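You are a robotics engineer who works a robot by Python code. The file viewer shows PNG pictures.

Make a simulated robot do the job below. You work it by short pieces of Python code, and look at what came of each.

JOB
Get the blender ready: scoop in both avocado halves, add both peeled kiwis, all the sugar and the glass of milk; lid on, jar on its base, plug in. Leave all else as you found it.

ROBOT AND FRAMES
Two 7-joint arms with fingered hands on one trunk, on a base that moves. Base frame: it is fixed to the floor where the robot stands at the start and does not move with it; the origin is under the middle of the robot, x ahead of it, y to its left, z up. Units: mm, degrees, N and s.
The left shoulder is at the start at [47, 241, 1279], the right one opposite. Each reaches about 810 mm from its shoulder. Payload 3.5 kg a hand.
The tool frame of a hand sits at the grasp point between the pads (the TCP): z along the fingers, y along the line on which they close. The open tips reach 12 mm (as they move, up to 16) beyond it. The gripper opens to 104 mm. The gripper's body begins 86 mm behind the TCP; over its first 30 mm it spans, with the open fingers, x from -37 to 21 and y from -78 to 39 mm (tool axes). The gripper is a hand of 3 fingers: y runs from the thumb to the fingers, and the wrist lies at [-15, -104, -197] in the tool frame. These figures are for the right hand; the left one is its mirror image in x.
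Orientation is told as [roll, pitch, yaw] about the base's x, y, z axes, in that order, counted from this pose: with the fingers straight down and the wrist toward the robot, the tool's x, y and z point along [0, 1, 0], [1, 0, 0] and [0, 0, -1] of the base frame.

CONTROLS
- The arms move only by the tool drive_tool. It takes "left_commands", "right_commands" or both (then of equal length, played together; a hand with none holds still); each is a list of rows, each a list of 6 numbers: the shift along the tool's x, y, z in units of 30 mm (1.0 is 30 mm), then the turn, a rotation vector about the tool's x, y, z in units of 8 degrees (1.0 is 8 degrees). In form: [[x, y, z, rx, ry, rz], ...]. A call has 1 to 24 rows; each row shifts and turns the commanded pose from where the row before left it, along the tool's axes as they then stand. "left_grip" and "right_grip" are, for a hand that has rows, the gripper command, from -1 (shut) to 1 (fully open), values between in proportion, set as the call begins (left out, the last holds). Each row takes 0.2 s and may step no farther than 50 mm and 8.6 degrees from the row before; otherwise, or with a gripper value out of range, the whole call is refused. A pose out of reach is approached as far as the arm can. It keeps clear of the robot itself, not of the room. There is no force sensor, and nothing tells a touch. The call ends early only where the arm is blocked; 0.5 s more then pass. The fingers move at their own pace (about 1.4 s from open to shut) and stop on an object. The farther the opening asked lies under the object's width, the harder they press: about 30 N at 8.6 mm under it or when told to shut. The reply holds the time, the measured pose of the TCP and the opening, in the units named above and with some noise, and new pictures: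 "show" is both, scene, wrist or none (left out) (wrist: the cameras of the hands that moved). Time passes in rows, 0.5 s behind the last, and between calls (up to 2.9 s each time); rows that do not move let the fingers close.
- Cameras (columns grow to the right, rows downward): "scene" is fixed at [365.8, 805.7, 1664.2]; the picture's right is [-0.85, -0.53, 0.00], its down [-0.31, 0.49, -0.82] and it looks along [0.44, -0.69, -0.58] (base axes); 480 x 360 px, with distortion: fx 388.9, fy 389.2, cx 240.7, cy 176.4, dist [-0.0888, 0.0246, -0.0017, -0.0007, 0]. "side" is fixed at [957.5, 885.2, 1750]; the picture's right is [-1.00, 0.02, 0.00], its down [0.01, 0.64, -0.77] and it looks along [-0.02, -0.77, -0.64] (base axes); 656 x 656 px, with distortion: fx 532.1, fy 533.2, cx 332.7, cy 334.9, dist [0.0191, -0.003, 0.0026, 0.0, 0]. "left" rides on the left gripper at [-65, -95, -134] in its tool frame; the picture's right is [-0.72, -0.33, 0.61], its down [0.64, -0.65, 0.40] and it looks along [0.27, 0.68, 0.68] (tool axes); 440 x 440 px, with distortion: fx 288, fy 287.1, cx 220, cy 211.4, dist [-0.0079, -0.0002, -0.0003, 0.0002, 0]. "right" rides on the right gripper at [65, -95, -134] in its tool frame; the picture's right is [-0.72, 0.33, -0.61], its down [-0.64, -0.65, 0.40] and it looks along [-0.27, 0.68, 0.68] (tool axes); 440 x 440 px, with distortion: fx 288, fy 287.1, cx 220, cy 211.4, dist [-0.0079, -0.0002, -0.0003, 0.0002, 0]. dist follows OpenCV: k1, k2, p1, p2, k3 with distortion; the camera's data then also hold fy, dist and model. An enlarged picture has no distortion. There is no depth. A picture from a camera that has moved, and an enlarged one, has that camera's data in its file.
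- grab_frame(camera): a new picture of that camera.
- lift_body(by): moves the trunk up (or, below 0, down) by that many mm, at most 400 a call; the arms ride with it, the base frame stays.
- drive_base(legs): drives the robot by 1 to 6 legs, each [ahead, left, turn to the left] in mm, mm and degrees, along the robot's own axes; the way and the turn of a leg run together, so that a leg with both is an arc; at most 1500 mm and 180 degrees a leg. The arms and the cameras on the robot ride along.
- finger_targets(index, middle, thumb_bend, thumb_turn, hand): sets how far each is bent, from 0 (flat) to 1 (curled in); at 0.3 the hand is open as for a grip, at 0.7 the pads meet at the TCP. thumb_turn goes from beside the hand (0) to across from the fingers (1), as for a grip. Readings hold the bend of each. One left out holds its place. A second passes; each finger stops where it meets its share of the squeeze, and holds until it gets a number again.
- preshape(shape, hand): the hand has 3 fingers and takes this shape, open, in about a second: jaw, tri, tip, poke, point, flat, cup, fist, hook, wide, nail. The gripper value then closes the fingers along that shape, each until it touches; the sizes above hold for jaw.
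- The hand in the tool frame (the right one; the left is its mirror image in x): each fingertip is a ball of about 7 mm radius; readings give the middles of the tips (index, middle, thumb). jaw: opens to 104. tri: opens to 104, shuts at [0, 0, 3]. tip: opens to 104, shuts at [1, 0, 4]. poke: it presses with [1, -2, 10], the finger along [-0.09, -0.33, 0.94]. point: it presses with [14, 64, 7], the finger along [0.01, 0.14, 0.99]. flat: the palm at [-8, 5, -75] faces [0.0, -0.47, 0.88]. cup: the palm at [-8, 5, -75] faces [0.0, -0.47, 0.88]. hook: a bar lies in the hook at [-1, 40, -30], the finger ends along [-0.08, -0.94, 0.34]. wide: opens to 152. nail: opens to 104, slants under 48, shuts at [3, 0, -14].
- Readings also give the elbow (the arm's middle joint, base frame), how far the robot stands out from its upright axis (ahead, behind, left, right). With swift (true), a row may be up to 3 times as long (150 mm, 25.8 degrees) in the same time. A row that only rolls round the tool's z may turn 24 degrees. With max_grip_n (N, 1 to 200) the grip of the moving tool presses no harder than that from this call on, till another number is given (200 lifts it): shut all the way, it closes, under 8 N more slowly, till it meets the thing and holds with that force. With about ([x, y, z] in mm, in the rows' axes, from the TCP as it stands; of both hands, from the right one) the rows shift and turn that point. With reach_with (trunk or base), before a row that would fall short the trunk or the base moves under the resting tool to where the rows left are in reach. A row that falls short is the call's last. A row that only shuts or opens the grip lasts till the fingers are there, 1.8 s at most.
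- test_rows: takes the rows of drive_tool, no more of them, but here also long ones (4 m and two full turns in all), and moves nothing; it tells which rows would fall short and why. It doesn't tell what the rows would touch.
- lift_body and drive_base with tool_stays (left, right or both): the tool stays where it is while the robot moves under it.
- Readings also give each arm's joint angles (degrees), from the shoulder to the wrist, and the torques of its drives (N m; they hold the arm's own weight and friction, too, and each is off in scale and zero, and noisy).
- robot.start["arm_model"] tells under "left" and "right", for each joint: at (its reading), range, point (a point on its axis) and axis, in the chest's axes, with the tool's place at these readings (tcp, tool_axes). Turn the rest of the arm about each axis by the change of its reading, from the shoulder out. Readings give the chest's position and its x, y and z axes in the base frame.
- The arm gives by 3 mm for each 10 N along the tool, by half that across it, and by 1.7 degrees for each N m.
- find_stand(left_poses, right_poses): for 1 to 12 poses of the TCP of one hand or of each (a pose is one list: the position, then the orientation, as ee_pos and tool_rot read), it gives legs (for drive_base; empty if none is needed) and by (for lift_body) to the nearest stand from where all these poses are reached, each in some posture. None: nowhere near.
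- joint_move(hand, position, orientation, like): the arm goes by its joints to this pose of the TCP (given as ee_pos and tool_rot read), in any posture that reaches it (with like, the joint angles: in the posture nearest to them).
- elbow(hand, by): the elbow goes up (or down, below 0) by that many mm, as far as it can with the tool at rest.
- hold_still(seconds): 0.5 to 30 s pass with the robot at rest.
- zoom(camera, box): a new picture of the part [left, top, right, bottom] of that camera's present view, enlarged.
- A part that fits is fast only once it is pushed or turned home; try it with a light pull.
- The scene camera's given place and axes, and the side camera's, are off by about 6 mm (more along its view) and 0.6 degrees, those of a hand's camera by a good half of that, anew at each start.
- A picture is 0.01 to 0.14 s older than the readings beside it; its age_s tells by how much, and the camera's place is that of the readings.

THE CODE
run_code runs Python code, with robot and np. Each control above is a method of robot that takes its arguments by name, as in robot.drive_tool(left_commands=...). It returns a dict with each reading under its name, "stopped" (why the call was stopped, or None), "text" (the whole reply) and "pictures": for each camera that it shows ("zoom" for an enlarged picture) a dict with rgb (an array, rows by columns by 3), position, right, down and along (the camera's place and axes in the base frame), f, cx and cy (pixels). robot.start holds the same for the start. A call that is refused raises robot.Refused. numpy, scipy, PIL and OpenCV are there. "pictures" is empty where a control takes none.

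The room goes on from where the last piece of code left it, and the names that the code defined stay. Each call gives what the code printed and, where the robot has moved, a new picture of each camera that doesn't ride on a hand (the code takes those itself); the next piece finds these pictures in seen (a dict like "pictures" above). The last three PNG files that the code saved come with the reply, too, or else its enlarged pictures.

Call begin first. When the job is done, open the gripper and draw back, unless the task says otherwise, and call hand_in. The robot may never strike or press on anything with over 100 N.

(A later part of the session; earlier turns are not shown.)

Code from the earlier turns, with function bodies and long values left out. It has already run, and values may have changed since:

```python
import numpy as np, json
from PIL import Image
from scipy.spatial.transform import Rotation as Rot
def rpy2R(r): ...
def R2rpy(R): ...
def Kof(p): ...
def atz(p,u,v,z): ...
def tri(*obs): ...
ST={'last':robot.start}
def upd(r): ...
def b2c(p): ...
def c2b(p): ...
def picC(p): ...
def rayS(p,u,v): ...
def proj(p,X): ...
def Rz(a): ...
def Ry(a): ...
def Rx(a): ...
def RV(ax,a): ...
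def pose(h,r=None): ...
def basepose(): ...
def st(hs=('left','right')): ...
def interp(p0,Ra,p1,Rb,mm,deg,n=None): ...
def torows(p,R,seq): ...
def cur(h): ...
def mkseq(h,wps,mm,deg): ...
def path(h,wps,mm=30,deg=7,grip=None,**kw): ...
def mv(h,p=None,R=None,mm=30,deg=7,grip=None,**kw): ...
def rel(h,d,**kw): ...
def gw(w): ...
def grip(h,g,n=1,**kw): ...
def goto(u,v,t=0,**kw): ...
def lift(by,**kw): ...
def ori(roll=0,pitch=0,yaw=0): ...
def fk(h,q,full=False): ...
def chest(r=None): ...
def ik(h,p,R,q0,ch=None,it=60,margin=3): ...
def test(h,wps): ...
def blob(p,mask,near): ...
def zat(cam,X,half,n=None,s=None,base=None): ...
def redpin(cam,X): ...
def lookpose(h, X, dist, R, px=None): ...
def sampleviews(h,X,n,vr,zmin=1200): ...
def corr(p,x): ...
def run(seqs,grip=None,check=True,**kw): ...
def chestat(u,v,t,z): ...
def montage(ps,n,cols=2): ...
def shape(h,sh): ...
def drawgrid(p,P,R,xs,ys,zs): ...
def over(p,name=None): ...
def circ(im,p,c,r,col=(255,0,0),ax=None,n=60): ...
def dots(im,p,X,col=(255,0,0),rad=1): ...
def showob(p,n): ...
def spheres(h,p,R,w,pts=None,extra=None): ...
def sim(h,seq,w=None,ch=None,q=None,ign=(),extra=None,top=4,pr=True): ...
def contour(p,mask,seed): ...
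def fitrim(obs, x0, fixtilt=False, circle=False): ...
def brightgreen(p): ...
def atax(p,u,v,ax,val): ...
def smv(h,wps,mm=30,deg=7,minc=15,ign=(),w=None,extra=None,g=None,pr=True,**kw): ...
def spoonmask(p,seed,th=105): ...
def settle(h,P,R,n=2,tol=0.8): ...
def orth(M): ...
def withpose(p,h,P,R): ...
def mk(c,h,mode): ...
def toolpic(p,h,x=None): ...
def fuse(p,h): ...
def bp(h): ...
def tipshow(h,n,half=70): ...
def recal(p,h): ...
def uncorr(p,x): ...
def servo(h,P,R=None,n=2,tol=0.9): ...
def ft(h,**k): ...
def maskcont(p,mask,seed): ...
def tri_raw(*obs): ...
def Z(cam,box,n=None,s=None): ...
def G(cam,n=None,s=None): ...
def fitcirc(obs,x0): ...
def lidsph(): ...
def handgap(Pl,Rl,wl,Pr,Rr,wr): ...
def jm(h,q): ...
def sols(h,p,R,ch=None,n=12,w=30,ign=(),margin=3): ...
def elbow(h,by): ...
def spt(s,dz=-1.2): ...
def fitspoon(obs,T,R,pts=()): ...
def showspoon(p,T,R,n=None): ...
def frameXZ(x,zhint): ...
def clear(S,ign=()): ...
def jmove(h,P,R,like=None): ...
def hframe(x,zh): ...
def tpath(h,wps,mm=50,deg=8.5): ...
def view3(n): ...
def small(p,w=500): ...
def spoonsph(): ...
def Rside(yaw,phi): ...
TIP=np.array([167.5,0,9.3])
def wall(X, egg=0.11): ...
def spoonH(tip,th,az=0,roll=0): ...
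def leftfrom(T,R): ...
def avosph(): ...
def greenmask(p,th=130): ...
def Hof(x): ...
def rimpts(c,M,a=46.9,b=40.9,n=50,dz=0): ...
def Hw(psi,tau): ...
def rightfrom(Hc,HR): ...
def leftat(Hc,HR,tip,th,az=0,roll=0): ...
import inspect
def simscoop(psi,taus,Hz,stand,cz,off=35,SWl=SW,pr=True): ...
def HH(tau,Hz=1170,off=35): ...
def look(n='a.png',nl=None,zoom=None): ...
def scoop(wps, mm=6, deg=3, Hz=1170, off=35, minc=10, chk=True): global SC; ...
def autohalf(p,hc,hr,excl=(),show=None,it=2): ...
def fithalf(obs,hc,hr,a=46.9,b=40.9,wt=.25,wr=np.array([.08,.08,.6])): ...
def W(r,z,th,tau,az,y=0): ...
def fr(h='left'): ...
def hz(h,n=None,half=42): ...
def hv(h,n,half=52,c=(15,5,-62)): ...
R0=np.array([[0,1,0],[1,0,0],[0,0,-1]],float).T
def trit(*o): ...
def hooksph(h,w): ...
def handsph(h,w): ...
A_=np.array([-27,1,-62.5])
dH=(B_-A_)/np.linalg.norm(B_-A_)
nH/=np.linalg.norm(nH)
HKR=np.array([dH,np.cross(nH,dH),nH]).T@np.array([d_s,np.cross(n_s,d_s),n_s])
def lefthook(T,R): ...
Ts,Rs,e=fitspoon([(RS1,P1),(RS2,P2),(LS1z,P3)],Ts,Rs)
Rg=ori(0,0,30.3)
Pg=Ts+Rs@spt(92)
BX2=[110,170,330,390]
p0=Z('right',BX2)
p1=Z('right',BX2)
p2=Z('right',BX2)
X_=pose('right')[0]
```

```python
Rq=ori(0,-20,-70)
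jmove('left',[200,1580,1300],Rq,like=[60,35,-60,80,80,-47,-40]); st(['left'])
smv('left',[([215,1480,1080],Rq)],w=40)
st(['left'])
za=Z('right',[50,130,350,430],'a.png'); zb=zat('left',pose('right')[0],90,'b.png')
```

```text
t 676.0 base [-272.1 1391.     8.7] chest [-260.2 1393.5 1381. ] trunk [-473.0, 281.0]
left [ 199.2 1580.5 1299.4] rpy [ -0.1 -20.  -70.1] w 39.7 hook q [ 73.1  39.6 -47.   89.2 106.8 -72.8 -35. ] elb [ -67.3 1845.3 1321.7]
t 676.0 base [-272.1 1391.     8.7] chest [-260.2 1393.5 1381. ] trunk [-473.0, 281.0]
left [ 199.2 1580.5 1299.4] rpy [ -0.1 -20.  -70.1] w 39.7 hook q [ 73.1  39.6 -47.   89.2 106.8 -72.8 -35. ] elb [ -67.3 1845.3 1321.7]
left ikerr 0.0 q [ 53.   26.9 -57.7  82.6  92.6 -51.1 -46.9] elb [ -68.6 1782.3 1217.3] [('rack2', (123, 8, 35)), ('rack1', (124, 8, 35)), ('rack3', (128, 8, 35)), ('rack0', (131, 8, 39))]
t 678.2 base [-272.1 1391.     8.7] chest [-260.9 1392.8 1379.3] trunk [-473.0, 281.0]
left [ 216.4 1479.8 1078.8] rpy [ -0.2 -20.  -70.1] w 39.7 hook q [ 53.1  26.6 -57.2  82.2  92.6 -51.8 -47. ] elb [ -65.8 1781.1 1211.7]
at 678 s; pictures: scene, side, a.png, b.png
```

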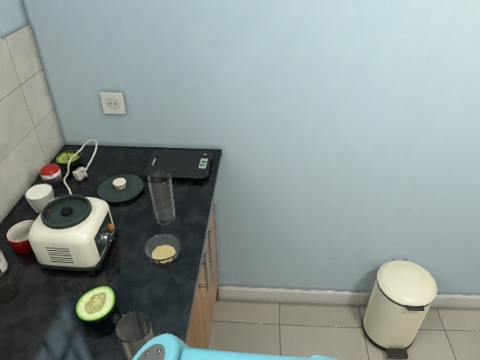

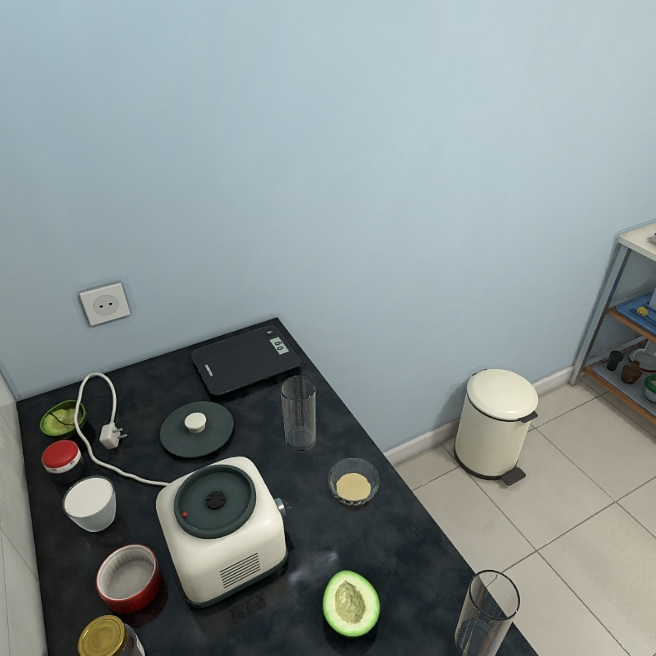

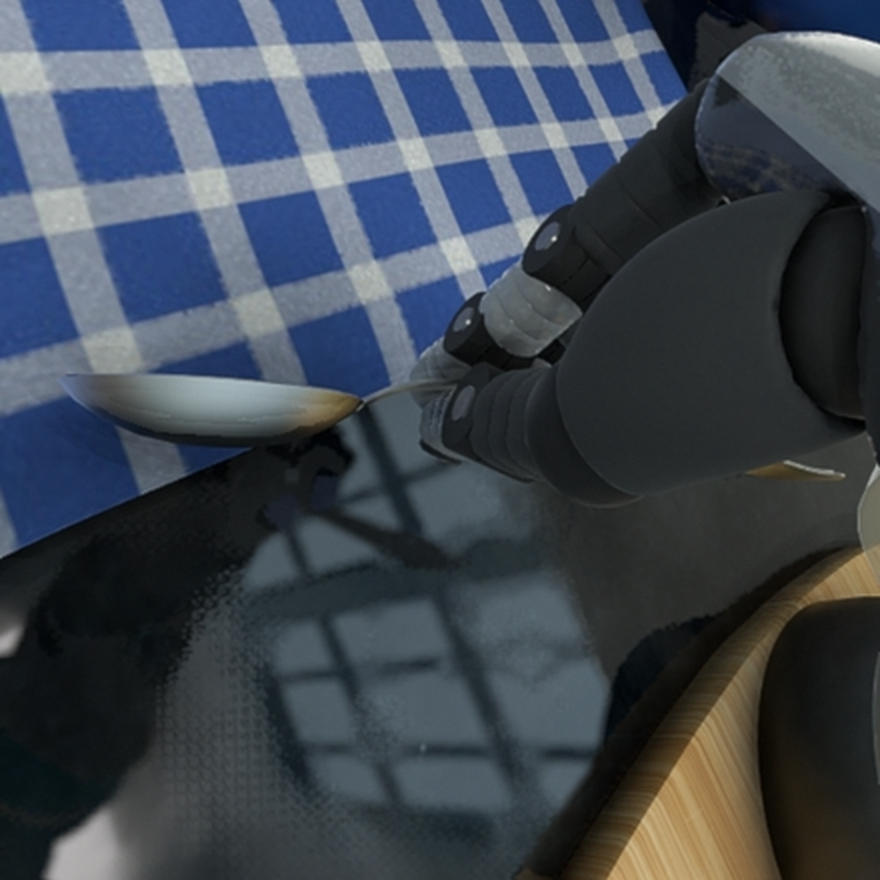

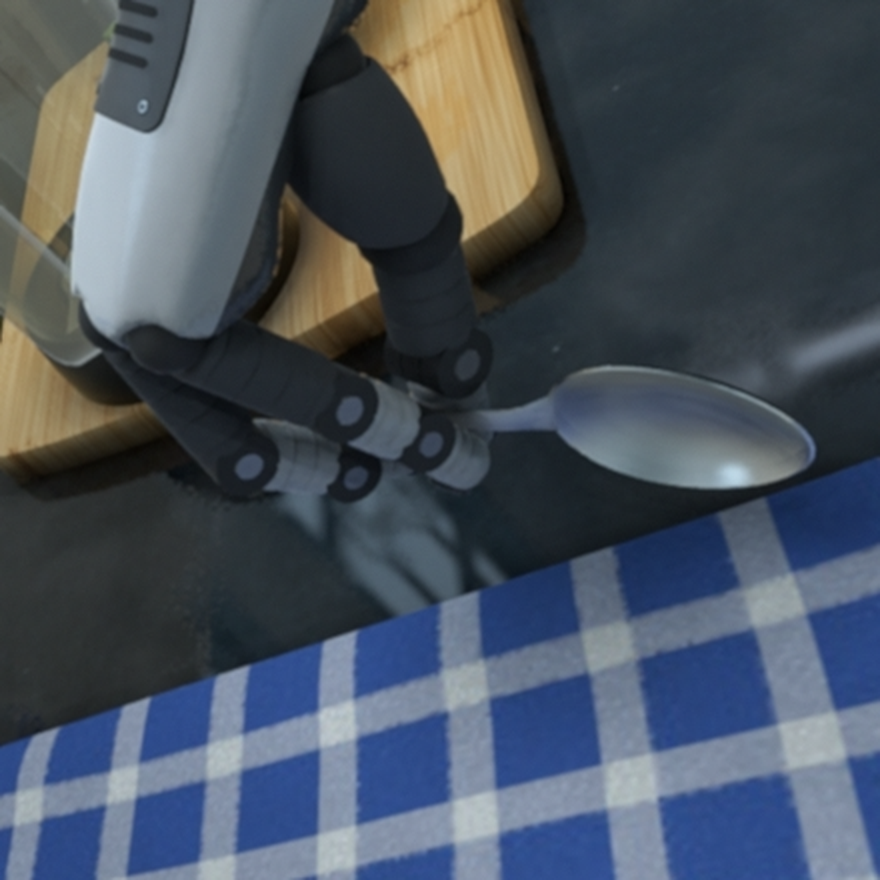

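```python
Pa=np.array([(150,375),(250,380),(340,392),(400,385),(450,383),(800,464)],float)
Pb=np.array([(555,390),(580,370),(630,365),(700,375),(770,402),(812,440),(805,470),(760,486),(690,487),(620,472),(570,443),(500,409),(500,431)],float)
Pr,Rr=za['P'],za['R']
Rs=Rz(140)@Ry(8)@Rx(55); Ts=Pr+[0,0,3]-Rs@spt(92)
Ts,Rs,e=fitspoon([(za,Pa),(zb,Pb)],Ts,Rs,pts=[(za,167.5,62,376),(zb,167.5,816,453),(za,0,846,478)]); print(e,Ts,Rs)
RST=Rr.T@(Ts-Pr); RSR=Rr.T@Rs; print('in right tool: tail',RST,'s92',RST+RSR@spt(92),'tip',RST+RSR@TIP,'n',RSR[:,2])
showspoon(za,Ts,Rs,'a.png'); showspoon(zb,Ts,Rs,'b.png')
HKT=A_+nH*1.2-HKR@spt(13)
for rpy,Pp in [((0,-30,80),[150,1370,1080]),((0,-40,70),[150,1370,1080]),((0,-20,70),[150,1370,1100]),((0,-35,60),[150,1380,1080]),((0,-45,60),[150,1380,1080])]:
    Rr=ori(*rpy); Pp=np.array(Pp,float); T_=Pp+Rr@RST; Rs_=Rr@RSR; Pl,Rl=lefthook(T_,Rs_)
    print(rpy,'X',Rs_[:,0],'n',Rs_[:,2],'gap',handgap(Pl,Rl,40,Pp,Rr,2),handgap(Pl,Rl,15,Pp,Rr,2),handgap(Pl,Rl,3,Pp,Rr,2),Pl,sorted((round(v[0]),k) for k,v in clear(spheres('left',Pl,Rl,40)).items())[:2],sorted((round(v[0]),k) for k,v in clear(spheres('right',Pp,Rr,2)).items())[:2])
    print('  R',[(s[0],s[1],s[2]) for s in sols('right',Pp,Rr,n=6)[:2]])
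    print('  L',[(s[0],s[1],s[2]) for s in sols('left',Pl,Rl,n=10)[:2]])
```

```text
0.8476402093010433 [ 269.7 1277.   977.1] [[-0.8 -0.3  0.5]
 [ 0.5 -0.   0.9]
 [-0.3  0.9  0.2]]
in right tool: tail [-83.9  27.9 -30.2] s92 [ 1.9 -1.6 -9.1] tip [ 63.5 -40.4  11.9] n [ 0.5  0.8 -0.2]
(0, -30, 80) X [-0.9 -0.1 -0.5] n [-0.4  0.7  0.6] gap (-8.3, (np.int64(13), np.int64(34))) (0.4, (np.int64(34), np.int64(19))) (0.4, (np.int64(34), np.int64(19))) [ 198.7 1384.7 1172.9] [(5, 'counter'), (63, 'jhandle')] [(96, 'jar'), (107, 'jhandle')]
  R [(35, 100, array([ 31.6,  48.2, -47.7, 109.4, -83.9,  36.4, 132.8])), (35, 100, array([ 32.7,  48.9, -49.4, 109.4, -83. ,  35.3, 132.6]))]
  L []
(0, -40, 70) X [-0.9  0.1 -0.5] n [-0.3  0.6  0.7] gap (-8.3, (np.int64(13), np.int64(34))) (0.4, (np.int64(34), np.int64(19))) (0.4, (np.int64(34), np.int64(19))) [ 194.9 1360.5 1175.5] [(19, 'counter'), (53, 'jhandle')] [(103, 'jar'), (120, 'jhandle')]
  R [(31, 111, array([ 24. ,  51.7, -49.2, 113.2, -78. ,  16.7, 125.8])), (31, 111, array([ 28.3,  53.7, -55.1, 113.2, -72.6,  13.3, 122.3]))]
  L []
(0, -20, 70) X [-0.9 -0.  -0.4] n [-0.2  0.8  0.5] gap (-8.3, (np.int64(13), np.int64(34))) (0.4, (np.int64(34), np.int64(19))) (0.4, (np.int64(34), np.int64(19))) [ 205.9 1390.9 1187.5] [(14, 'counter'), (74, 'jhandle')] [(135, 'jhandle'), (139, 'jar')]
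  R [(24, 157, array([ 74. ,  55.8, -95.3, 119.7,  59.3, -21.4,  13.8])), (24, 157, array([ 32. ,  45. , -42.9, 119.6,  64.6, -48.8, -11.1]))]
  L []
(0, -35, 60) X [-0.8  0.2 -0.5] n [-0.2  0.7  0.7] gap (-8.3, (np.int64(13), np.int64(34))) (0.4, (np.int64(34), np.int64(19))) (0.4, (np.int64(34), np.int64(19))) [ 196.7 1370.1 1174.5] [(12, 'counter'), (62, 'jhandle')] [(132, 'jar'), (136, 'jhandle')]
  R [(23, 147, array([  82.6,   52.3, -122.4,  121.1,  132.4,   27. ,  -59.6])), (23, 147, array([ 17.1,  45.5, -41.8, 121.1,  45.4, -25.2,  -1.5]))]
  L []
(0, -45, 60) X [-0.8  0.3 -0.5] n [-0.2  0.6  0.7] gap (-8.3, (np.int64(13), np.int64(34))) (0.4, (np.int64(34), np.int64(19))) (0.4, (np.int64(34), np.int64(19))) [ 188.4 1355.7 1175.7] [(28, 'counter'), (58, 'jhandle')] [(126, 'jar'), (134, 'jhandle')]
  R [(27, 140, array([  70.7,   54.4, -115.2,  117.3,  106.5,   30.9,  -42.8])), (27, 140, array([ 36.9,  56. , -73.7, 117.3, -65.7, -11.3, 117.2]))]
  L []
at 678 s; pictures: a.png, b.png
```

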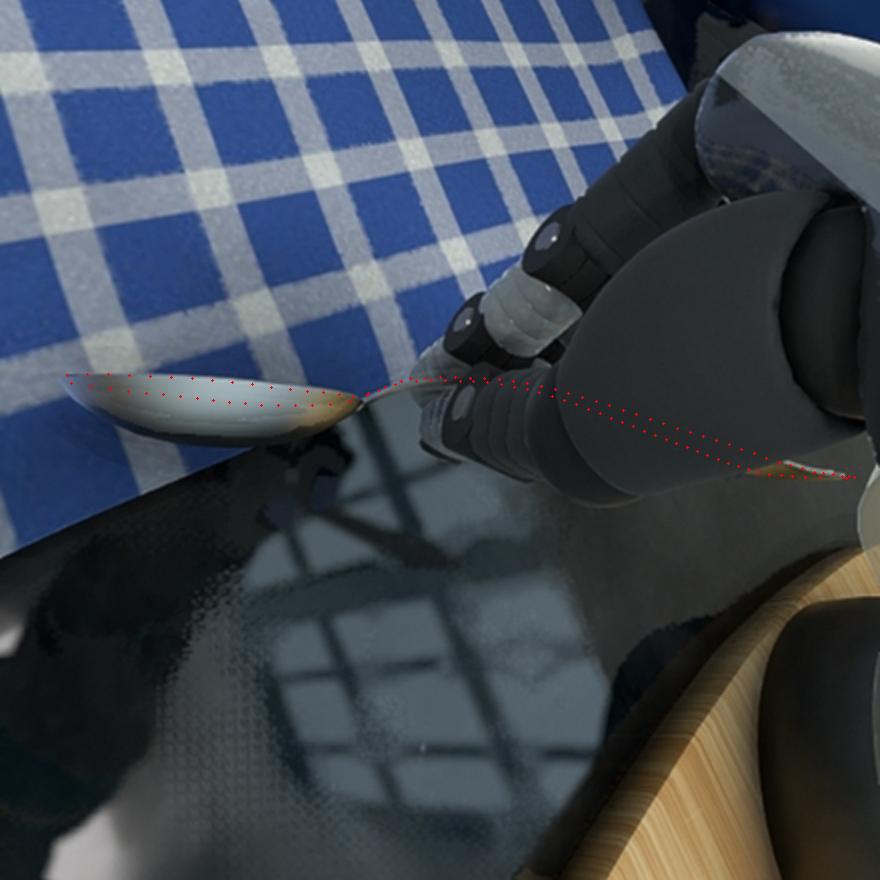

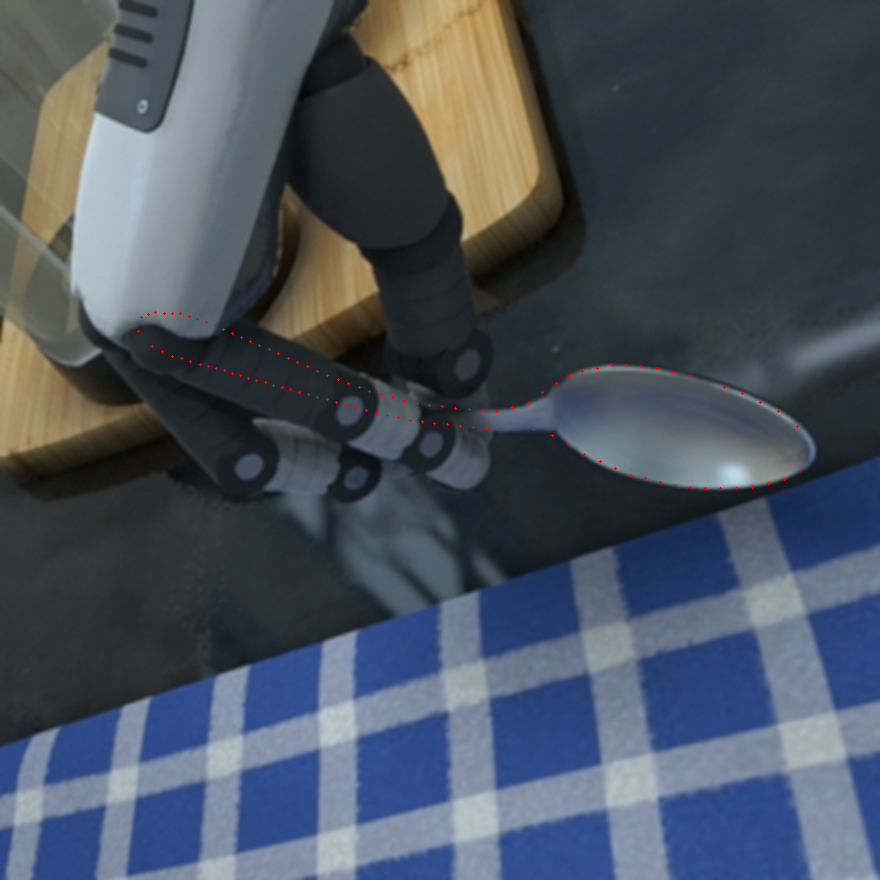

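```python
res=[]
qR=np.array(ST['last']['right_joint angles'])
for roll in(-20,0,20):
  for pit in(-60,-80,-95):
    for yaw in(50,70,90):
      for Pp in([150,1370,1130],[220,1370,1200]):
        Rr=Rz(yaw)@Ry(pit)@R0@Rz(roll); Pp=np.array(Pp,float); T_=Pp+Rr@RST; Rs_=Rr@RSR; Pl,Rl=lefthook(T_,Rs_)
        cl=min(v[0] for v in clear(spheres('left',Pl,Rl,30)).values()); cr=min(v[0] for v in clear(spheres('right',Pp,Rr,2)).values())
        if cl<30 or cr<30: continue
        sr=sols('right',Pp,Rr,n=3)
        if not sr: continue
        sl=sols('left',Pl,Rl,n=4)
        if not sl: continue
        res.append((min(sr[0][0],sl[0][0]),roll,pit,yaw,Pp,round(cl),round(cr),sr[0][1:3],sl[0][1:3],Rs_[:,2]))
for r_ in sorted(res,key=lambda x:-x[0])[:12]: print(r_)
for w in(40,30,25,20,10,3): print(w,handgap(Pl,Rl,w,Pp,Rr,2))
```

```text
(24, 20, -80, 90, array([ 150., 1370., 1130.]), 34, 58, (60, array([  69. ,   43.7, -122.4,   87.4,   59.1,   72.4,   29. ])), (48, array([  54.3,    1.1,  -78.4,   45.1,   -1.7,   63.2, -101.5])), array([-0.2, -0. ,  1. ]))
(16, -20, -95, 70, array([ 150., 1370., 1130.]), 81, 54, (56, array([  61.5,   36.9, -118.6,   76. ,   53. ,   90.5,  -12.1])), (110, array([  63. ,   -7. ,  -75.8,   32.7,  -27. ,   84. , -123.4])), array([-0.8,  0. ,  0.6]))
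(12, 0, -95, 70, array([ 150., 1370., 1130.]), 54, 58, (60, array([  57.4,   37.3, -116.3,   80.4,   62. ,   89.6,   -1.2])), (100, array([  66.3,  -11.4,  -91.5,   21.9,   -8.7,   86.1, -110.3])), array([-0.6, -0.1,  0.8]))
(9, 0, -60, 90, array([ 150., 1370., 1130.]), 40, 36, (38, array([  84.9,   46.7, -129.3,   93. ,   45. ,   57.4,   25.1])), (39, array([  47.7,  -13.9,  -42.7,   21.3,  -25. ,   90.5, -119.7])), array([-0.5,  0.2,  0.8]))
40 (-8.3, (np.int64(13), np.int64(34)))
30 (-5.0, (np.int64(14), np.int64(33)))
25 (-2.9, (np.int64(13), np.int64(33)))
20 (-1.1, (np.int64(13), np.int64(33)))
10 (0.4, (np.int64(34), np.int64(19)))
3 (0.4, (np.int64(34), np.int64(19)))
at 678 s; pictures: none, as the robot has not moved
```

```python
HKT0,HKR0=HKT.copy(),HKR.copy()
piv=HKT0+HKR0@spt(45)
for sg in(8,-8):
    Q=Rot.from_rotvec(nH*np.radians(sg)).as_matrix(); HKR=Q@HKR0; HKT=piv+[0,1,0.5]-HKR@spt(45)
    Pl,Rl=lefthook(T_,Rs_); print(sg,handgap(Pl,Rl,20,Pp,Rr,2),HKT+HKR@spt(14),HKT+HKR@spt(65))
res=[]
Q=Rot.from_rotvec(nH*np.radians(-8)).as_matrix(); HKR=Q@HKR0; HKT=piv+[0,1,0.5]-HKR@spt(45)
b_=basepose()
for cz in(1320,):
 ch=chestat(b_[0],b_[1],b_[2],cz)
 for roll in(0,20,35):
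  for pit in(-60,-75):
    for yaw in(75,90):
      for Pp in([120,1390,1150],[170,1400,1200]):
        Rr=Rz(yaw)@Ry(pit)@R0@Rz(roll); Pp=np.array(Pp,float); T_=Pp+Rr@RST; Rs_=Rr@RSR; Pl,Rl=lefthook(T_,Rs_)
        cl=min(v[0] for v in clear(spheres('left',Pl,Rl,30)).values()); cr=min(v[0] for v in clear(spheres('right',Pp,Rr,2)).values())
        if cl<30 or cr<30: continue
        sr=sols('right',Pp,Rr,ch,n=3)
        if not sr: continue
        sl=sols('left',Pl,Rl,ch,n=4)
        if not sl: continue
        res.append((min(sr[0][0],sl[0][0]),cz,roll,pit,yaw,Pp,round(cl),round(cr),sr[0][1:3],sl[0][1:3],Rs_[:,2]))
for r_ in sorted(res,key=lambda x:-x[0])[:12]: print(r_)
```

```text
8 (-3.3, (np.int64(13), np.int64(33))) [-25.8  -2.3 -63.5] [ 23.4   8.6 -77.2]
-8 (-2.6, (np.int64(34), np.int64(19))) [-25.1   5.6 -59.6] [ 23.    3.5 -79.7]
(30, 1320, 0, -75, 75, array([ 170., 1400., 1200.]), 91, 73, (75, array([  86.1,   55. , -115.4,  114.1,   69.4,   48.4,    2.4])), (93, array([  84.7,    8.1, -109.9,   62.5,   41.8,   70.3, -127.7])), array([-0.5,  0.1,  0.9]))
(29, 1320, 20, -60, 90, array([ 170., 1400., 1200.]), 62, 96, (98, array([  83.8,   59.6, -100.1,  115.3, -133.9,  -22.7, -132.3])), (63, array([  76.4,   11.6, -103.7,   70.5,   56.6,   63.8, -128.6])), array([-0.2,  0.3,  0.9]))
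(29, 1320, 20, -75, 90, array([ 170., 1400., 1200.]), 84, 56, (58, array([  89. ,   53.2, -118. ,  109.7,   65.8,   48.9,   29.7])), (83, array([  64.1,   15.9,  -77.1,   76.6,   12.8,   40.4, -103.5])), array([-0.2,  0. ,  1. ]))
(27, 1320, 35, -75, 90, array([ 170., 1400., 1200.]), 81, 82, (84, array([  87.1,   56.3, -115.1,  116.5,   79. ,   41. ,   28.6])), (83, array([ 69.7,  17. , -86.9,  77.3,  26.6,  39.4, -98. ])), array([0.1, 0. , 1. ]))
(26, 1320, 0, -75, 75, array([ 120., 1390., 1150.]), 52, 108, (110, array([  77.8,   56.6, -118.5,  117.8,   66.1,   53.1,   -6.2])), (54, array([  77.8,   11.7, -108.7,   72.9,   38. ,   65. , -136.5])), array([-0.5,  0.1,  0.9]))
(26, 1320, 20, -75, 90, array([ 120., 1390., 1150.]), 44, 88, (90, array([  81. ,   55.2, -120.6,  114.1,   63.6,   52.7,   20.4])), (35, array([  51.5,   17.3,  -72.2,   84.3,    2.8,   37.3, -105.2])), array([-0.2,  0. ,  1. ]))
(24, 1320, 0, -60, 75, array([ 170., 1400., 1200.]), 68, 109, (111, array([  96. ,   58.9, -116.1,  120.2,   72.1,   28.4,    6.2])), (69, array([  77.9,    5.2, -105.4,   57.2,   47.3,   79.3, -129.1])), array([-0.4,  0.4,  0.8]))
(24, 1320, 0, -75, 90, array([ 120., 1390., 1150.]), 48, 51, (53, array([  84.4,   51.4, -122.8,  106.2,   50.7,   60.4,   17.2])), (33, array([  44.8,   14.4,  -60.9,   84.5,  -15. ,   41.9, -111.7])), array([-0.5,  0. ,  0.9]))
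(24, 1320, 35, -75, 90, array([ 120., 1390., 1150.]), 42, 114, (117, array([  78.8,   58. , -118.5,  120.5,   75.9,   46.7,   20.1])), (35, array([  56.9,   18.8,  -81.1,   84.7,   16.7,   35.4, -100.7])), array([0.1, 0. , 1. ]))
(22, 1320, 0, -60, 90, array([ 170., 1400., 1200.]), 64, 76, (78, array([ 103.6,   51.1, -125.3,  106.1,   46.8,   44.2,   36.5])), (66, array([  76.2,   12.1, -102.2,   70.5,   53.7,   66.5, -146.4])), array([-0.5,  0.2,  0.8]))
(22, 1320, 20, -60, 90, array([ 120., 1390., 1150.]), 34, 103, (105, array([  91.1,   60.1, -121.8,  121.8,   65.4,   32.8,   21. ])), (24, array([  69. ,   13.5, -104.2,   77.2,   53.8,   63.4, -137.4])), array([-0.2,  0.3,  0.9]))
(22, 1320, 20, -75, 75, array([ 170., 1400., 1200.]), 86, 106, (108, array([  81. ,   56.9, -111.2,  121.6,   89.1,   45.5,   -1.9])), (88, array([ 71.5,  10. , -86.1,  63. ,  14.5,  59.8, -95.5])), array([-0.2,  0.1,  1. ]))
at 678 s; pictures: none, as the robot has not moved
```

```python
Q=Rot.from_rotvec(nH*np.radians(-4)).as_matrix(); HKR=Q@HKR0; HKT=piv+[-1,0.5,0.5]-HKR@spt(45)
smv('left',[([200,1600,1280],Rq)],w=40)
goto(-238,1400,8.7,tool_stays='right'); 
def rspsph(): return np.array([np.r_[RST+RSR@spt(s_,-4 if s_>120 else -1),r] for s_,r in((5,8),(22,9),(50,6),(70,5),(115,6),(130,14),(143,16),(157,11))])
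PH=np.array([205,1410,1190.]); RH=Rz(80)@Ry(-70)@R0@Rz(10)
wps=[([200,1390,1000],ori(0,-5,40)),([200,1410,1150],ori(0,-30,65)),(PH,RH)]
sim('right',mkseq('right',wps,10,3),w=2,extra=rspsph())
Pl,Rl=lefthook(PH+RH@RST,RH@RSR); ch=chestat(-238,1400,8.7,1320)
print(Pl,sorted((round(v[0]),k) for k,v in clear(spheres('left',Pl,Rl,30)).items())[:2],sols('left',Pl,Rl,ch,n=6)[:2],handgap(Pl,Rl,20,PH,RH,2)); fr('right')
```

```text
left ikerr 0.0 q [ 70.1  41.7 -45.9  88.5 107.7 -73.  -39.1] elb [ -78.3 1851.3 1309.1] [('rack2', (143, 0, 19)), ('rack3', (143, 0, 19)), ('rack1', (147, 0, 35)), ('rack0', (154, 0, 35))]
right ikerr 0.3 q [ 54.6  53.3 -84.8 104.9  44.8  35.6  26.3] elb [  25.2  969.7 1256.4] [('jhandle', (-2, 0, 41)), ('counter', (29, 0, 47)), ('jar', (48, 0, 41)), ('spout', (114, 37, 38))]
[ 254.2 1357.8 1267.7] [(66, 'rack3'), (70, 'rack2')] [(30, 68, array([  81.7,    7.4, -109.7,   60.2,   44.4,   71.9, -120.4]), array([  56.9, 1700.7, 1248. ])), (30, 67, array([ 61.4,   7.3, -69.5,  60.2,  -0.7,  63.6, -98.6]), array([  24.9, 1695.3, 1167. ]))] (-1.9, (np.int64(34), np.int64(19)))
0.0 [[5.2, 0.7, 4.2], [-11.9, 4.6, 3.0], [-2.0, -3.8, 2.9]] [0.7, 0.71, 0.7, 1.0]
at 682 s; pictures: scene, side
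```

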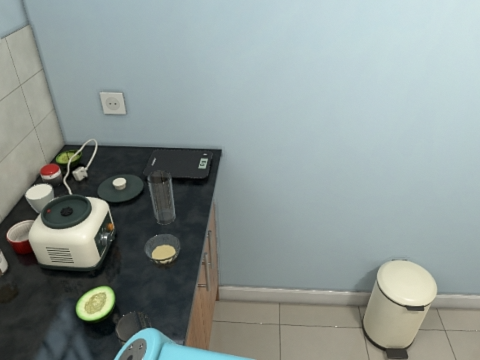

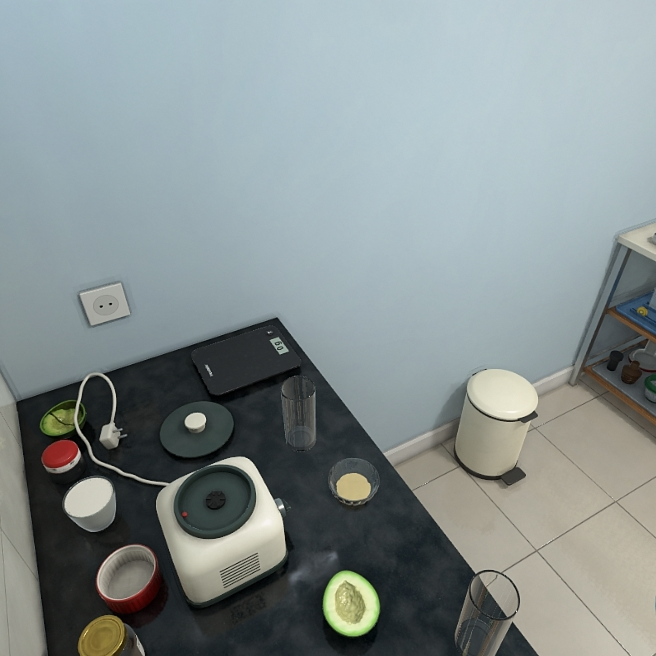

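```python
rel('right',[-20,45,0],mm=6)
smv('right',wps,mm=10,deg=2.5,w=2,extra=rspsph(),minc=12)
fr('right'); za=Z('right',[50,130,350,430]); showspoon(za,za['P']+za['R']@RST,za['R']@RSR,'a.png'); st()
```

```text
right ikerr 0.3 q [ 55.1  53.4 -85.6 104.9  45.4  35.9  25.9] elb [  26.   969.6 1258. ] [('counter', (32, 0, 47)), ('jhandle', (41, 0, 41)), ('jar', (49, 38, 38)), ('spout', (114, 38, 38))]
0.0 [[4.9, 0.8, 3.3], [-11.9, 4.6, 3.0], [-2.0, -3.8, 2.9]] [0.71, 0.71, 0.7, 1.0]
t 692.8 base [-234.4 1399.4    8.5] chest [-225.9 1402.2 1378. ] trunk [-473.0, 281.0]
left [ 235.6 1609.4 1280.8] rpy [ -0.2 -19.9 -70.1] w 39.7 hook q [ 70.7  42.  -46.9  88.4 108.4 -72.5 -39.3] elb [ -43.3 1860.5 1313.7]
right [ 204.9 1410.5 1189.9] rpy [ 25.4 -67.9  52.8] w 0.0 jaw q [ 53.8  53.2 -84.1 105.   44.6  35.3  26.2] elb [  21.7  969.6 1255.2]
at 693 s; pictures: scene, side, a.png
```

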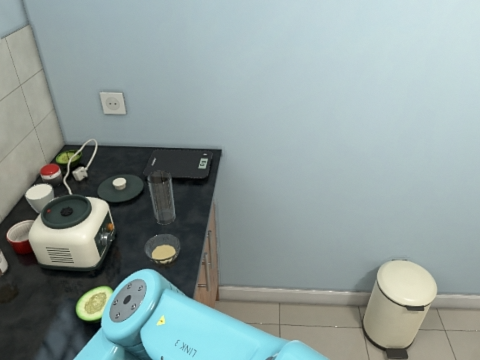

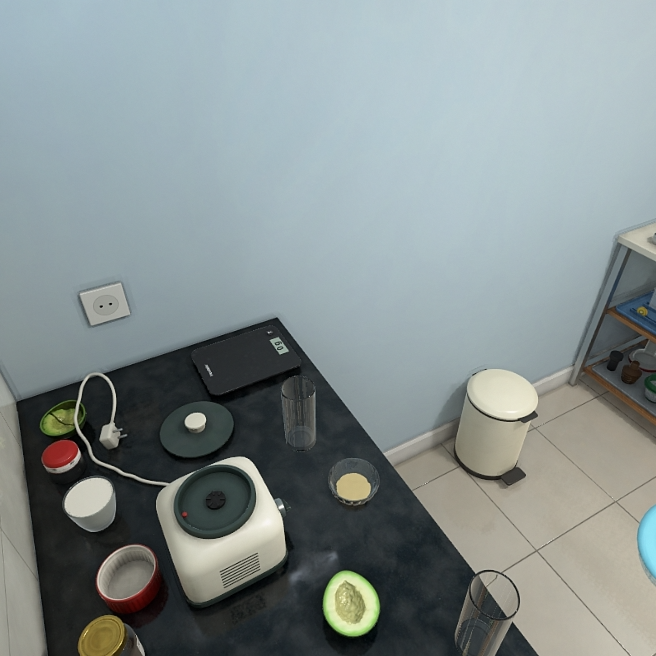

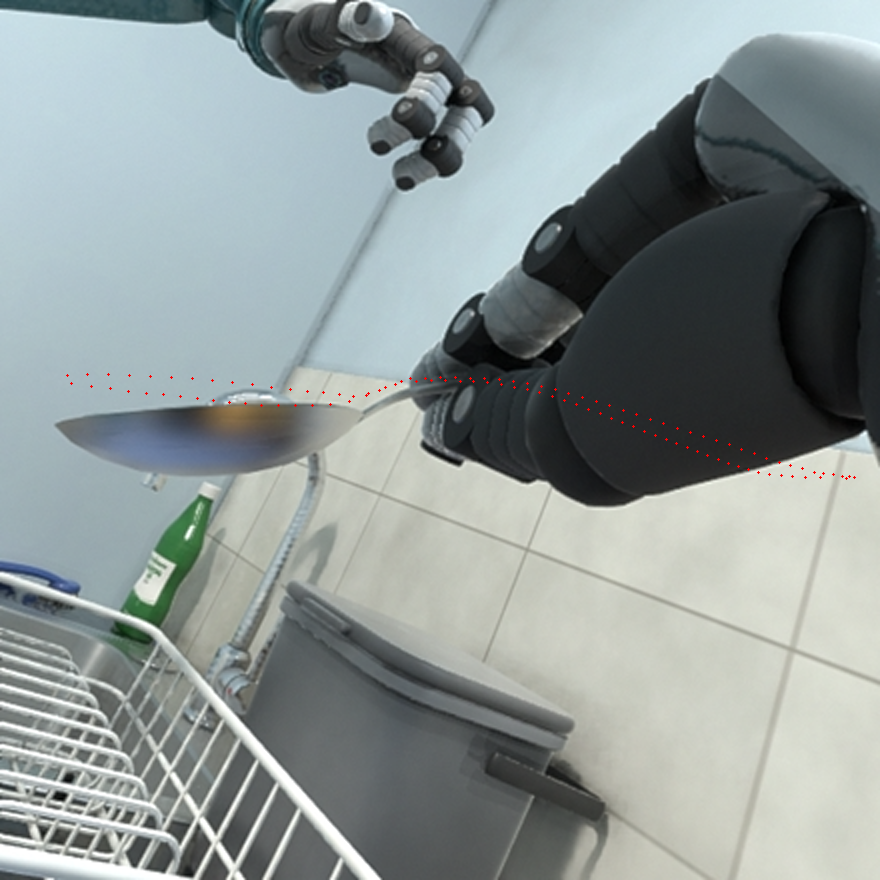

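```python
Pl,Rl=lefthook(za['P']+za['R']@RST,za['R']@RSR); print(sols('left',Pl,Rl,n=6)[:2])
fH=np.cross(nH,dH); print('f',fH)
Ppre=Pl+Rl@(-fH*110-nH*10)
print(Ppre,sorted((round(v[0]),k) for k,v in clear(spheres('left',Ppre,Rl,30)).items())[:3],sols('left',Ppre,Rl,n=6)[:2])
Ppre=Pl+[0,120,40]
print(Ppre,sorted((round(v[0]),k) for k,v in clear(spheres('left',Ppre,Rl,30)).items())[:3],sols('left',Ppre,Rl,n=6)[:2])
sq=mkseq('left',[([240,1560,1330],ori(0,-60,-70)),(Ppre,Rl)],20,6); sim('left',sq,w=30); print(min(handgap(p_,r_,40,PH,RH,2)[0] for p_,r_ in sq))
```

```text
[(23, 68, array([  55.7,   -0.1,  -64.8,   42.5,   -8.2,   76.1, -100.3]), array([   9.8, 1654.4, 1209.7])), (16, 68, array([ 47.6,  -6.8, -36.7,  42.3, -38.6,  80.6, -89.8]), array([  -7.5, 1625.4, 1186.7]))]
f [0.1 0.9 0.4]
[ 285.2 1462.7 1251.2] [(42, 'rack3'), (42, 'rack4'), (46, 'rack2')] []
[ 253.1 1478.3 1307.8] [(99, 'rack2'), (99, 'rack3'), (99, 'rackb3')] [(37, 101, array([ 56.7,  18.3, -61.8,  57.8,  -5. ,  77.8, -92.1]), array([  -7.2, 1750.2, 1219.2])), (32, 101, array([  76.4,   20.4, -105.1,   57.8,   34.2,   82.9, -111.9]), array([  22.5, 1763.5, 1292.9]))]
left ikerr 240.9 q [  35.   -20.    20.2  114.1   93.5 -103.7 -169. ] elb [ -50.4 1577.2 1152.3] [('rack0', (88, 23, 45)), ('rackb0', (92, 22, 45)), ('rack2', (99, 32, 38)), ('rackb2', (99, 31, 38))]
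34.5
at 693 s; pictures: none, as the robot has not moved
```

```python
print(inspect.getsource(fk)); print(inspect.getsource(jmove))
def jsim(h,q0,q1,w=40,other=None,extra=None):
    out=[];mc=(999,'');mg=999
    for t in np.linspace(0,1,21):
        q=np.array(q0)*(1-t)+np.array(q1)*t; r=fk(h,q); p,R,pts=r[0],r[1],r[2]
        S=spheres(h,p,R,w,pts,extra); c=sorted((round(v[0]),k) for k,v in clear(S).items())[0]; mc=min(mc,c)
        if other is not None: mg=min(mg,(np.linalg.norm(S[:,None,:3]-other[None,:,:3],axis=2)-S[:,3:4]-other[None,:,3]).min())
        out.append(p)
    out=np.array(out); print('clear',mc,'other',round(mg),'range',out.min(0),out.max(0))
P1_=np.array([220,1620,1400.]); s1=sols('left',P1_,Rl,n=8); print(s1[:3])
q0=ik('left',np.array([220,1650,1380.]),Rq,np.array(ST['last']['left_joint angles']))[0]; print(q0)
oth=spheres('right',PH,RH,2,extra=rspsph())
for s_ in s1[:3]: jsim('left',q0,s_[2],other=oth)
```

```text
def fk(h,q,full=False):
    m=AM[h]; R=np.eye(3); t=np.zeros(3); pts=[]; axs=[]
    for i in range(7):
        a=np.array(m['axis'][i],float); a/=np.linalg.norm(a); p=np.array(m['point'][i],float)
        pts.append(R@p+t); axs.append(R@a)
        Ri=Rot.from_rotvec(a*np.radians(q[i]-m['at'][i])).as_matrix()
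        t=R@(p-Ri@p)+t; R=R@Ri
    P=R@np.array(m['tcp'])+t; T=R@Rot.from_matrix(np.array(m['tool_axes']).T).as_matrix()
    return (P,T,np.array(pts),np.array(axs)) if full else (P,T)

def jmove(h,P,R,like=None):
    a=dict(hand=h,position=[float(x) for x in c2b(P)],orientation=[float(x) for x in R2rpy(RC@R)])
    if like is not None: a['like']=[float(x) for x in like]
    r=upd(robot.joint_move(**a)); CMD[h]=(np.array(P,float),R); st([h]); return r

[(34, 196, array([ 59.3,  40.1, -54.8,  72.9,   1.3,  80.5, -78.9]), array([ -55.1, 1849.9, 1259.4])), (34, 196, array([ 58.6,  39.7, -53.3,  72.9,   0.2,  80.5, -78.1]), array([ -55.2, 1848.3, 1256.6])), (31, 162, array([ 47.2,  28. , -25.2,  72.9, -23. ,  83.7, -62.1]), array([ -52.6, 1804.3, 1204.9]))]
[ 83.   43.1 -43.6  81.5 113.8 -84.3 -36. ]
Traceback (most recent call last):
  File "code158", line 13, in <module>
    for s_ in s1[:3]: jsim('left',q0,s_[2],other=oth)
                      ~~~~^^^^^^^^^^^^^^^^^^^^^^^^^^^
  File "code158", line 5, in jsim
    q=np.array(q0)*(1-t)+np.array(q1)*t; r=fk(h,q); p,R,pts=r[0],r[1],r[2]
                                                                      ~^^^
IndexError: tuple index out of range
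at 693 s; pictures: none, as the robot has not moved
```

```python
def jsim(h,q0,q1,w=40,other=None,extra=None):
    out=[];mc=(999,'');mg=999; cp,cR=chest()
    for t in np.linspace(0,1,21):
        q=np.array(q0)*(1-t)+np.array(q1)*t; p,R,pts,_=fk(h,q,True); p=cp+cR@p; R=cR@R; pts=cp+pts@cR.T
        S=spheres(h,p,R,w,pts,extra); c=sorted((round(v[0]),k) for k,v in clear(S).items())[0]; mc=min(mc,c)
        if other is not None: mg=min(mg,(np.linalg.norm(S[:,None,:3]-other[None,:,:3],axis=2)-S[:,3:4]-other[None,:,3]).min())
        out.append(p)
    out=np.array(out); print('clear',mc,'other',round(mg),'range',out.min(0),out.max(0),'ends',out[0],out[-1])
for s_ in s1[:1]: jsim('left',q0,s_[2],other=oth)
qf=q0+np.array([0,0,0,0,-180,-2*q0[5],180]); qf2=q0+np.array([0,0,0,0,-180,-2*q0[5],-180]); print(qf,qf2)
```

```text
clear (194, 'rackb2') other 201 range [ 219.9 1620.  1373.8] [ 434.4 1770.5 1487.2] ends [ 220. 1650. 1380.] [ 219.9 1620.  1399.9]
[ 83.   43.1 -43.6  81.5 -66.2  84.3 144. ] [  83.    43.1  -43.6   81.5  -66.2   84.3 -216. ]
at 693 s; pictures: none, as the robot has not moved
```

```python
smv('left',[([220,1650,1380.],Rq)],w=40)
jmove('left',P1_,Rl,like=s1[0][2])
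smv('left',[(Ppre+[0,20,10],Rl)],w=40,g=0.0)
fr(); b=G('left','b.png'); a=G('right','a.png')
```

```text
left ikerr 0.0 q [ 83.1  43.1 -43.6  81.5 113.8 -84.3 -36. ] elb [ -39.7 1867.7 1362.6] [('rackb0', (285, 0, 49)), ('rack2', (294, 0, 19)), ('rack3', (294, 0, 19)), ('rack4', (294, 0, 19))]
Traceback (most recent call last):
  File "code160", line 2, in <module>
    jmove('left',P1_,Rl,like=s1[0][2])
    ~~~~~^^^^^^^^^^^^^^^^^^^^^^^^^^^^^
  File "code77", line 17, in jmove
    r=upd(robot.joint_move(**a)); CMD[h]=(np.array(P,float),R); st([h]); return r
          ~~~~~~~~~~~~~~~~^^^^^
Refused: it found no way there; nothing moved
at 694 s; pictures: scene, side
```

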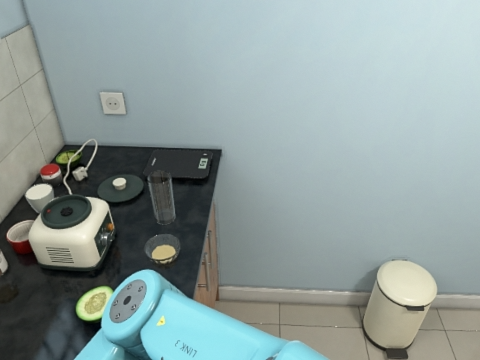

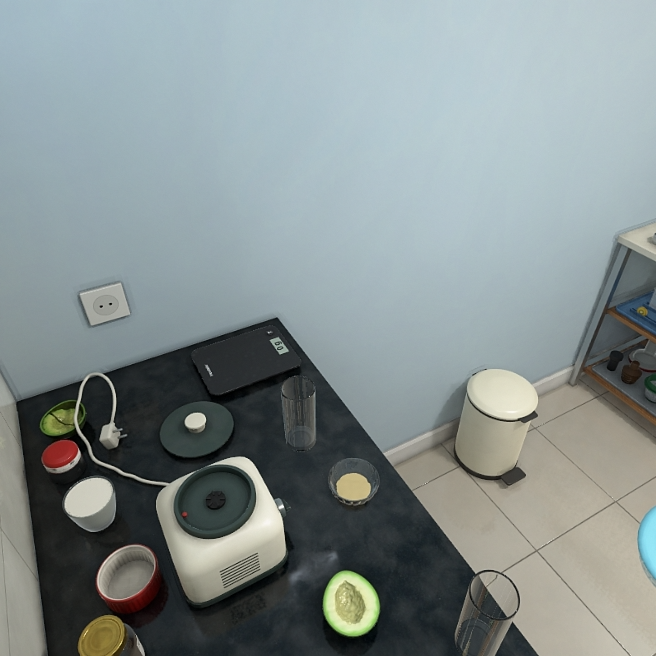

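```python
def jgo(h,q1,n=3):
    q0=np.array(ST['last'][h+'_joint angles'],float)
    for t in np.linspace(0,1,n+1)[1:]:
        q=q0*(1-t)+np.array(q1)*t; p,R=fk(h,q); cp,cR=chest(); jmove(h,cp+cR@p,cR@R,like=q)
jgo('left',s1[0][2])
smv('left',[(Ppre+[0,20,10],Rl)],w=40,g=0.0)
fr(); b=G('left','b.png'); a=G('right','a.png'); st()
```

```text
t 696.3 base [-234.4 1399.4    8.5] chest [-225.9 1402.2 1377.6] trunk [-473.0, 281.0]
left [ 416.3 1740.2 1401.4] rpy [ 56.6 -33.6 -63.4] w 39.7 hook q [ 93.6  49.  -80.1  78.9  90.3 -13.3 -45.3] elb [ -54.3 1881.8 1389.6]
Traceback (most recent call last):
  File "code161", line 5, in <module>
    jgo('left',s1[0][2])
    ~~~^^^^^^^^^^^^^^^^^
  File "code161", line 4, in jgo
    q=q0*(1-t)+np.array(q1)*t; p,R=fk(h,q); cp,cR=chest(); jmove(h,cp+cR@p,cR@R,like=q)
                                                           ~~~~~^^^^^^^^^^^^^^^^^^^^^^^
  File "code77", line 17, in jmove
    r=upd(robot.joint_move(**a)); CMD[h]=(np.array(P,float),R); st([h]); return r
          ~~~~~~~~~~~~~~~~^^^^^
Refused: it found no way there; nothing moved
at 696 s; pictures: scene, side
```

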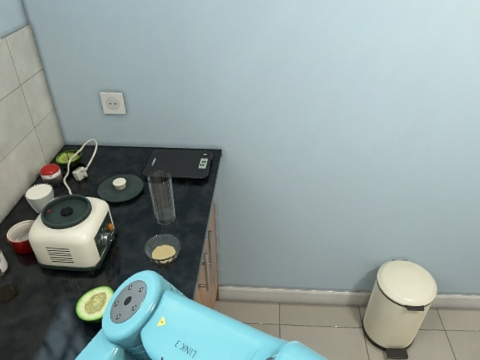

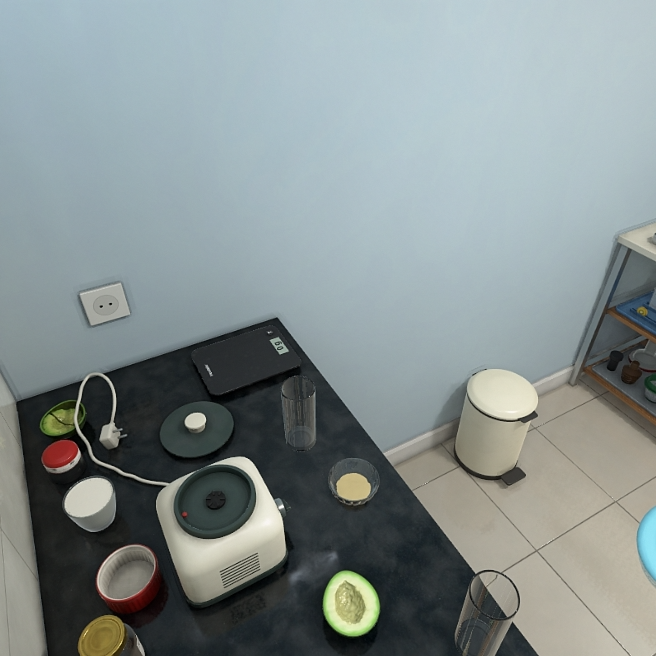

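```python
def jseq(h,q1,n=20):
    q0=np.array(ST['last'][h+'_joint angles'],float); cp,cR=chest(); out=[]
    for t in np.linspace(0,1,n+1)[1:]:
        p,R=fk(h,q0*(1-t)+np.array(q1)*t); out.append((cp+cR@p,cR@R))
    return out
sq=jseq('left',s1[0][2]); p,R=cur('left')
print(robot.test_rows(left_commands=torows(p,R,sq))['text'])
sim('left',sq,w=40)
```

```text
every row is in reach
left fingertips at the last pose, as now bent (base frame): [[441.0, 1259.0, 1370.0], [427.0, 1248.0, 1378.0], [477.0, 1267.0, 1334.0]]
left ikerr 0.1 q [ 74.8  44.5 -83.   72.9  20.1  83.  -92. ] elb [ -48.  1866.  1311.7] [('rackb2', (194, 19, 38)), ('rackb3', (195, 19, 38)), ('rackb1', (197, 19, 38)), ('rackb4', (202, 19, 38))]
at 696 s; pictures: scene, side
```

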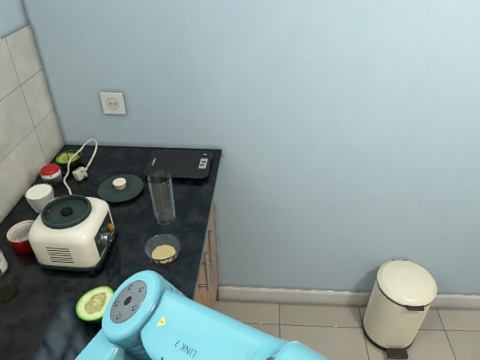

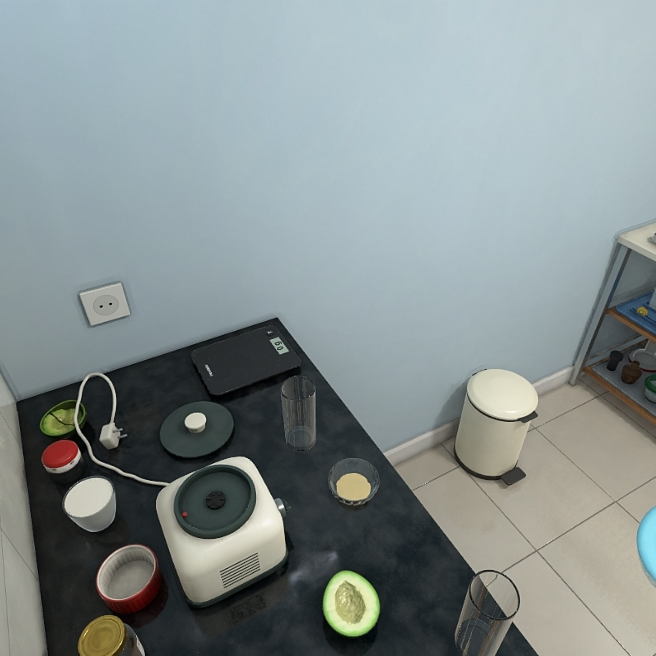

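```python
run({'left':jseq('left',s1[0][2],24)}); st(['left'])
smv('left',[(Ppre+[0,20,10],Rl)],w=40,g=0.0)
fr(); b=G('left','b.png'); a=G('right','a.png'); st()
```

```text
t 701.6 base [-234.4 1399.4    8.5] chest [-226.  1401.3 1378.7] trunk [-473.0, 281.0]
left [ 219.6 1619.8 1399.1] rpy [ 168.8   23.5 -107.1] w 39.7 hook q [ 73.4  44.6 -80.7  73.3  18.9  82.5 -90.9] elb [ -46.8 1867.7 1307.3]
left ikerr 0.0 q [  67.3   23.9  -83.4   59.    15.6   79.8 -101.2] elb [   3.1 1776.8 1262.3] [('rackb2', (109, 5, 38)), ('rack3', (109, 5, 38)), ('rackb3', (109, 5, 38)), ('rack2', (110, 5, 38))]
19.8 [[-6.5, 11.6, -33.0], [9.6, 11.6, -28.9], [-49.4, 47.8, -41.7]] [0.81, 0.79, 0.77, 0.14]
t 703.2 base [-234.4 1399.4    8.5] chest [-225.8 1400.5 1378. ] trunk [-473.0, 281.0]
left [ 254.1 1498.7 1317.3] rpy [ 168.9   23.4 -107.2] w 19.8 hook q [  66.8   23.7  -82.4   58.8   14.8   79.8 -100.6] elb [   3.  1775.2 1258. ]
right [ 204.9 1410.4 1190. ] rpy [ 25.4 -67.8  52.7] w 0.0 jaw q [ 53.3  53.2 -83.4 105.1  44.1  34.9  26.5] elb [  22.1  970.  1252.6]
at 703 s; pictures: scene, side, b.png, a.png
```

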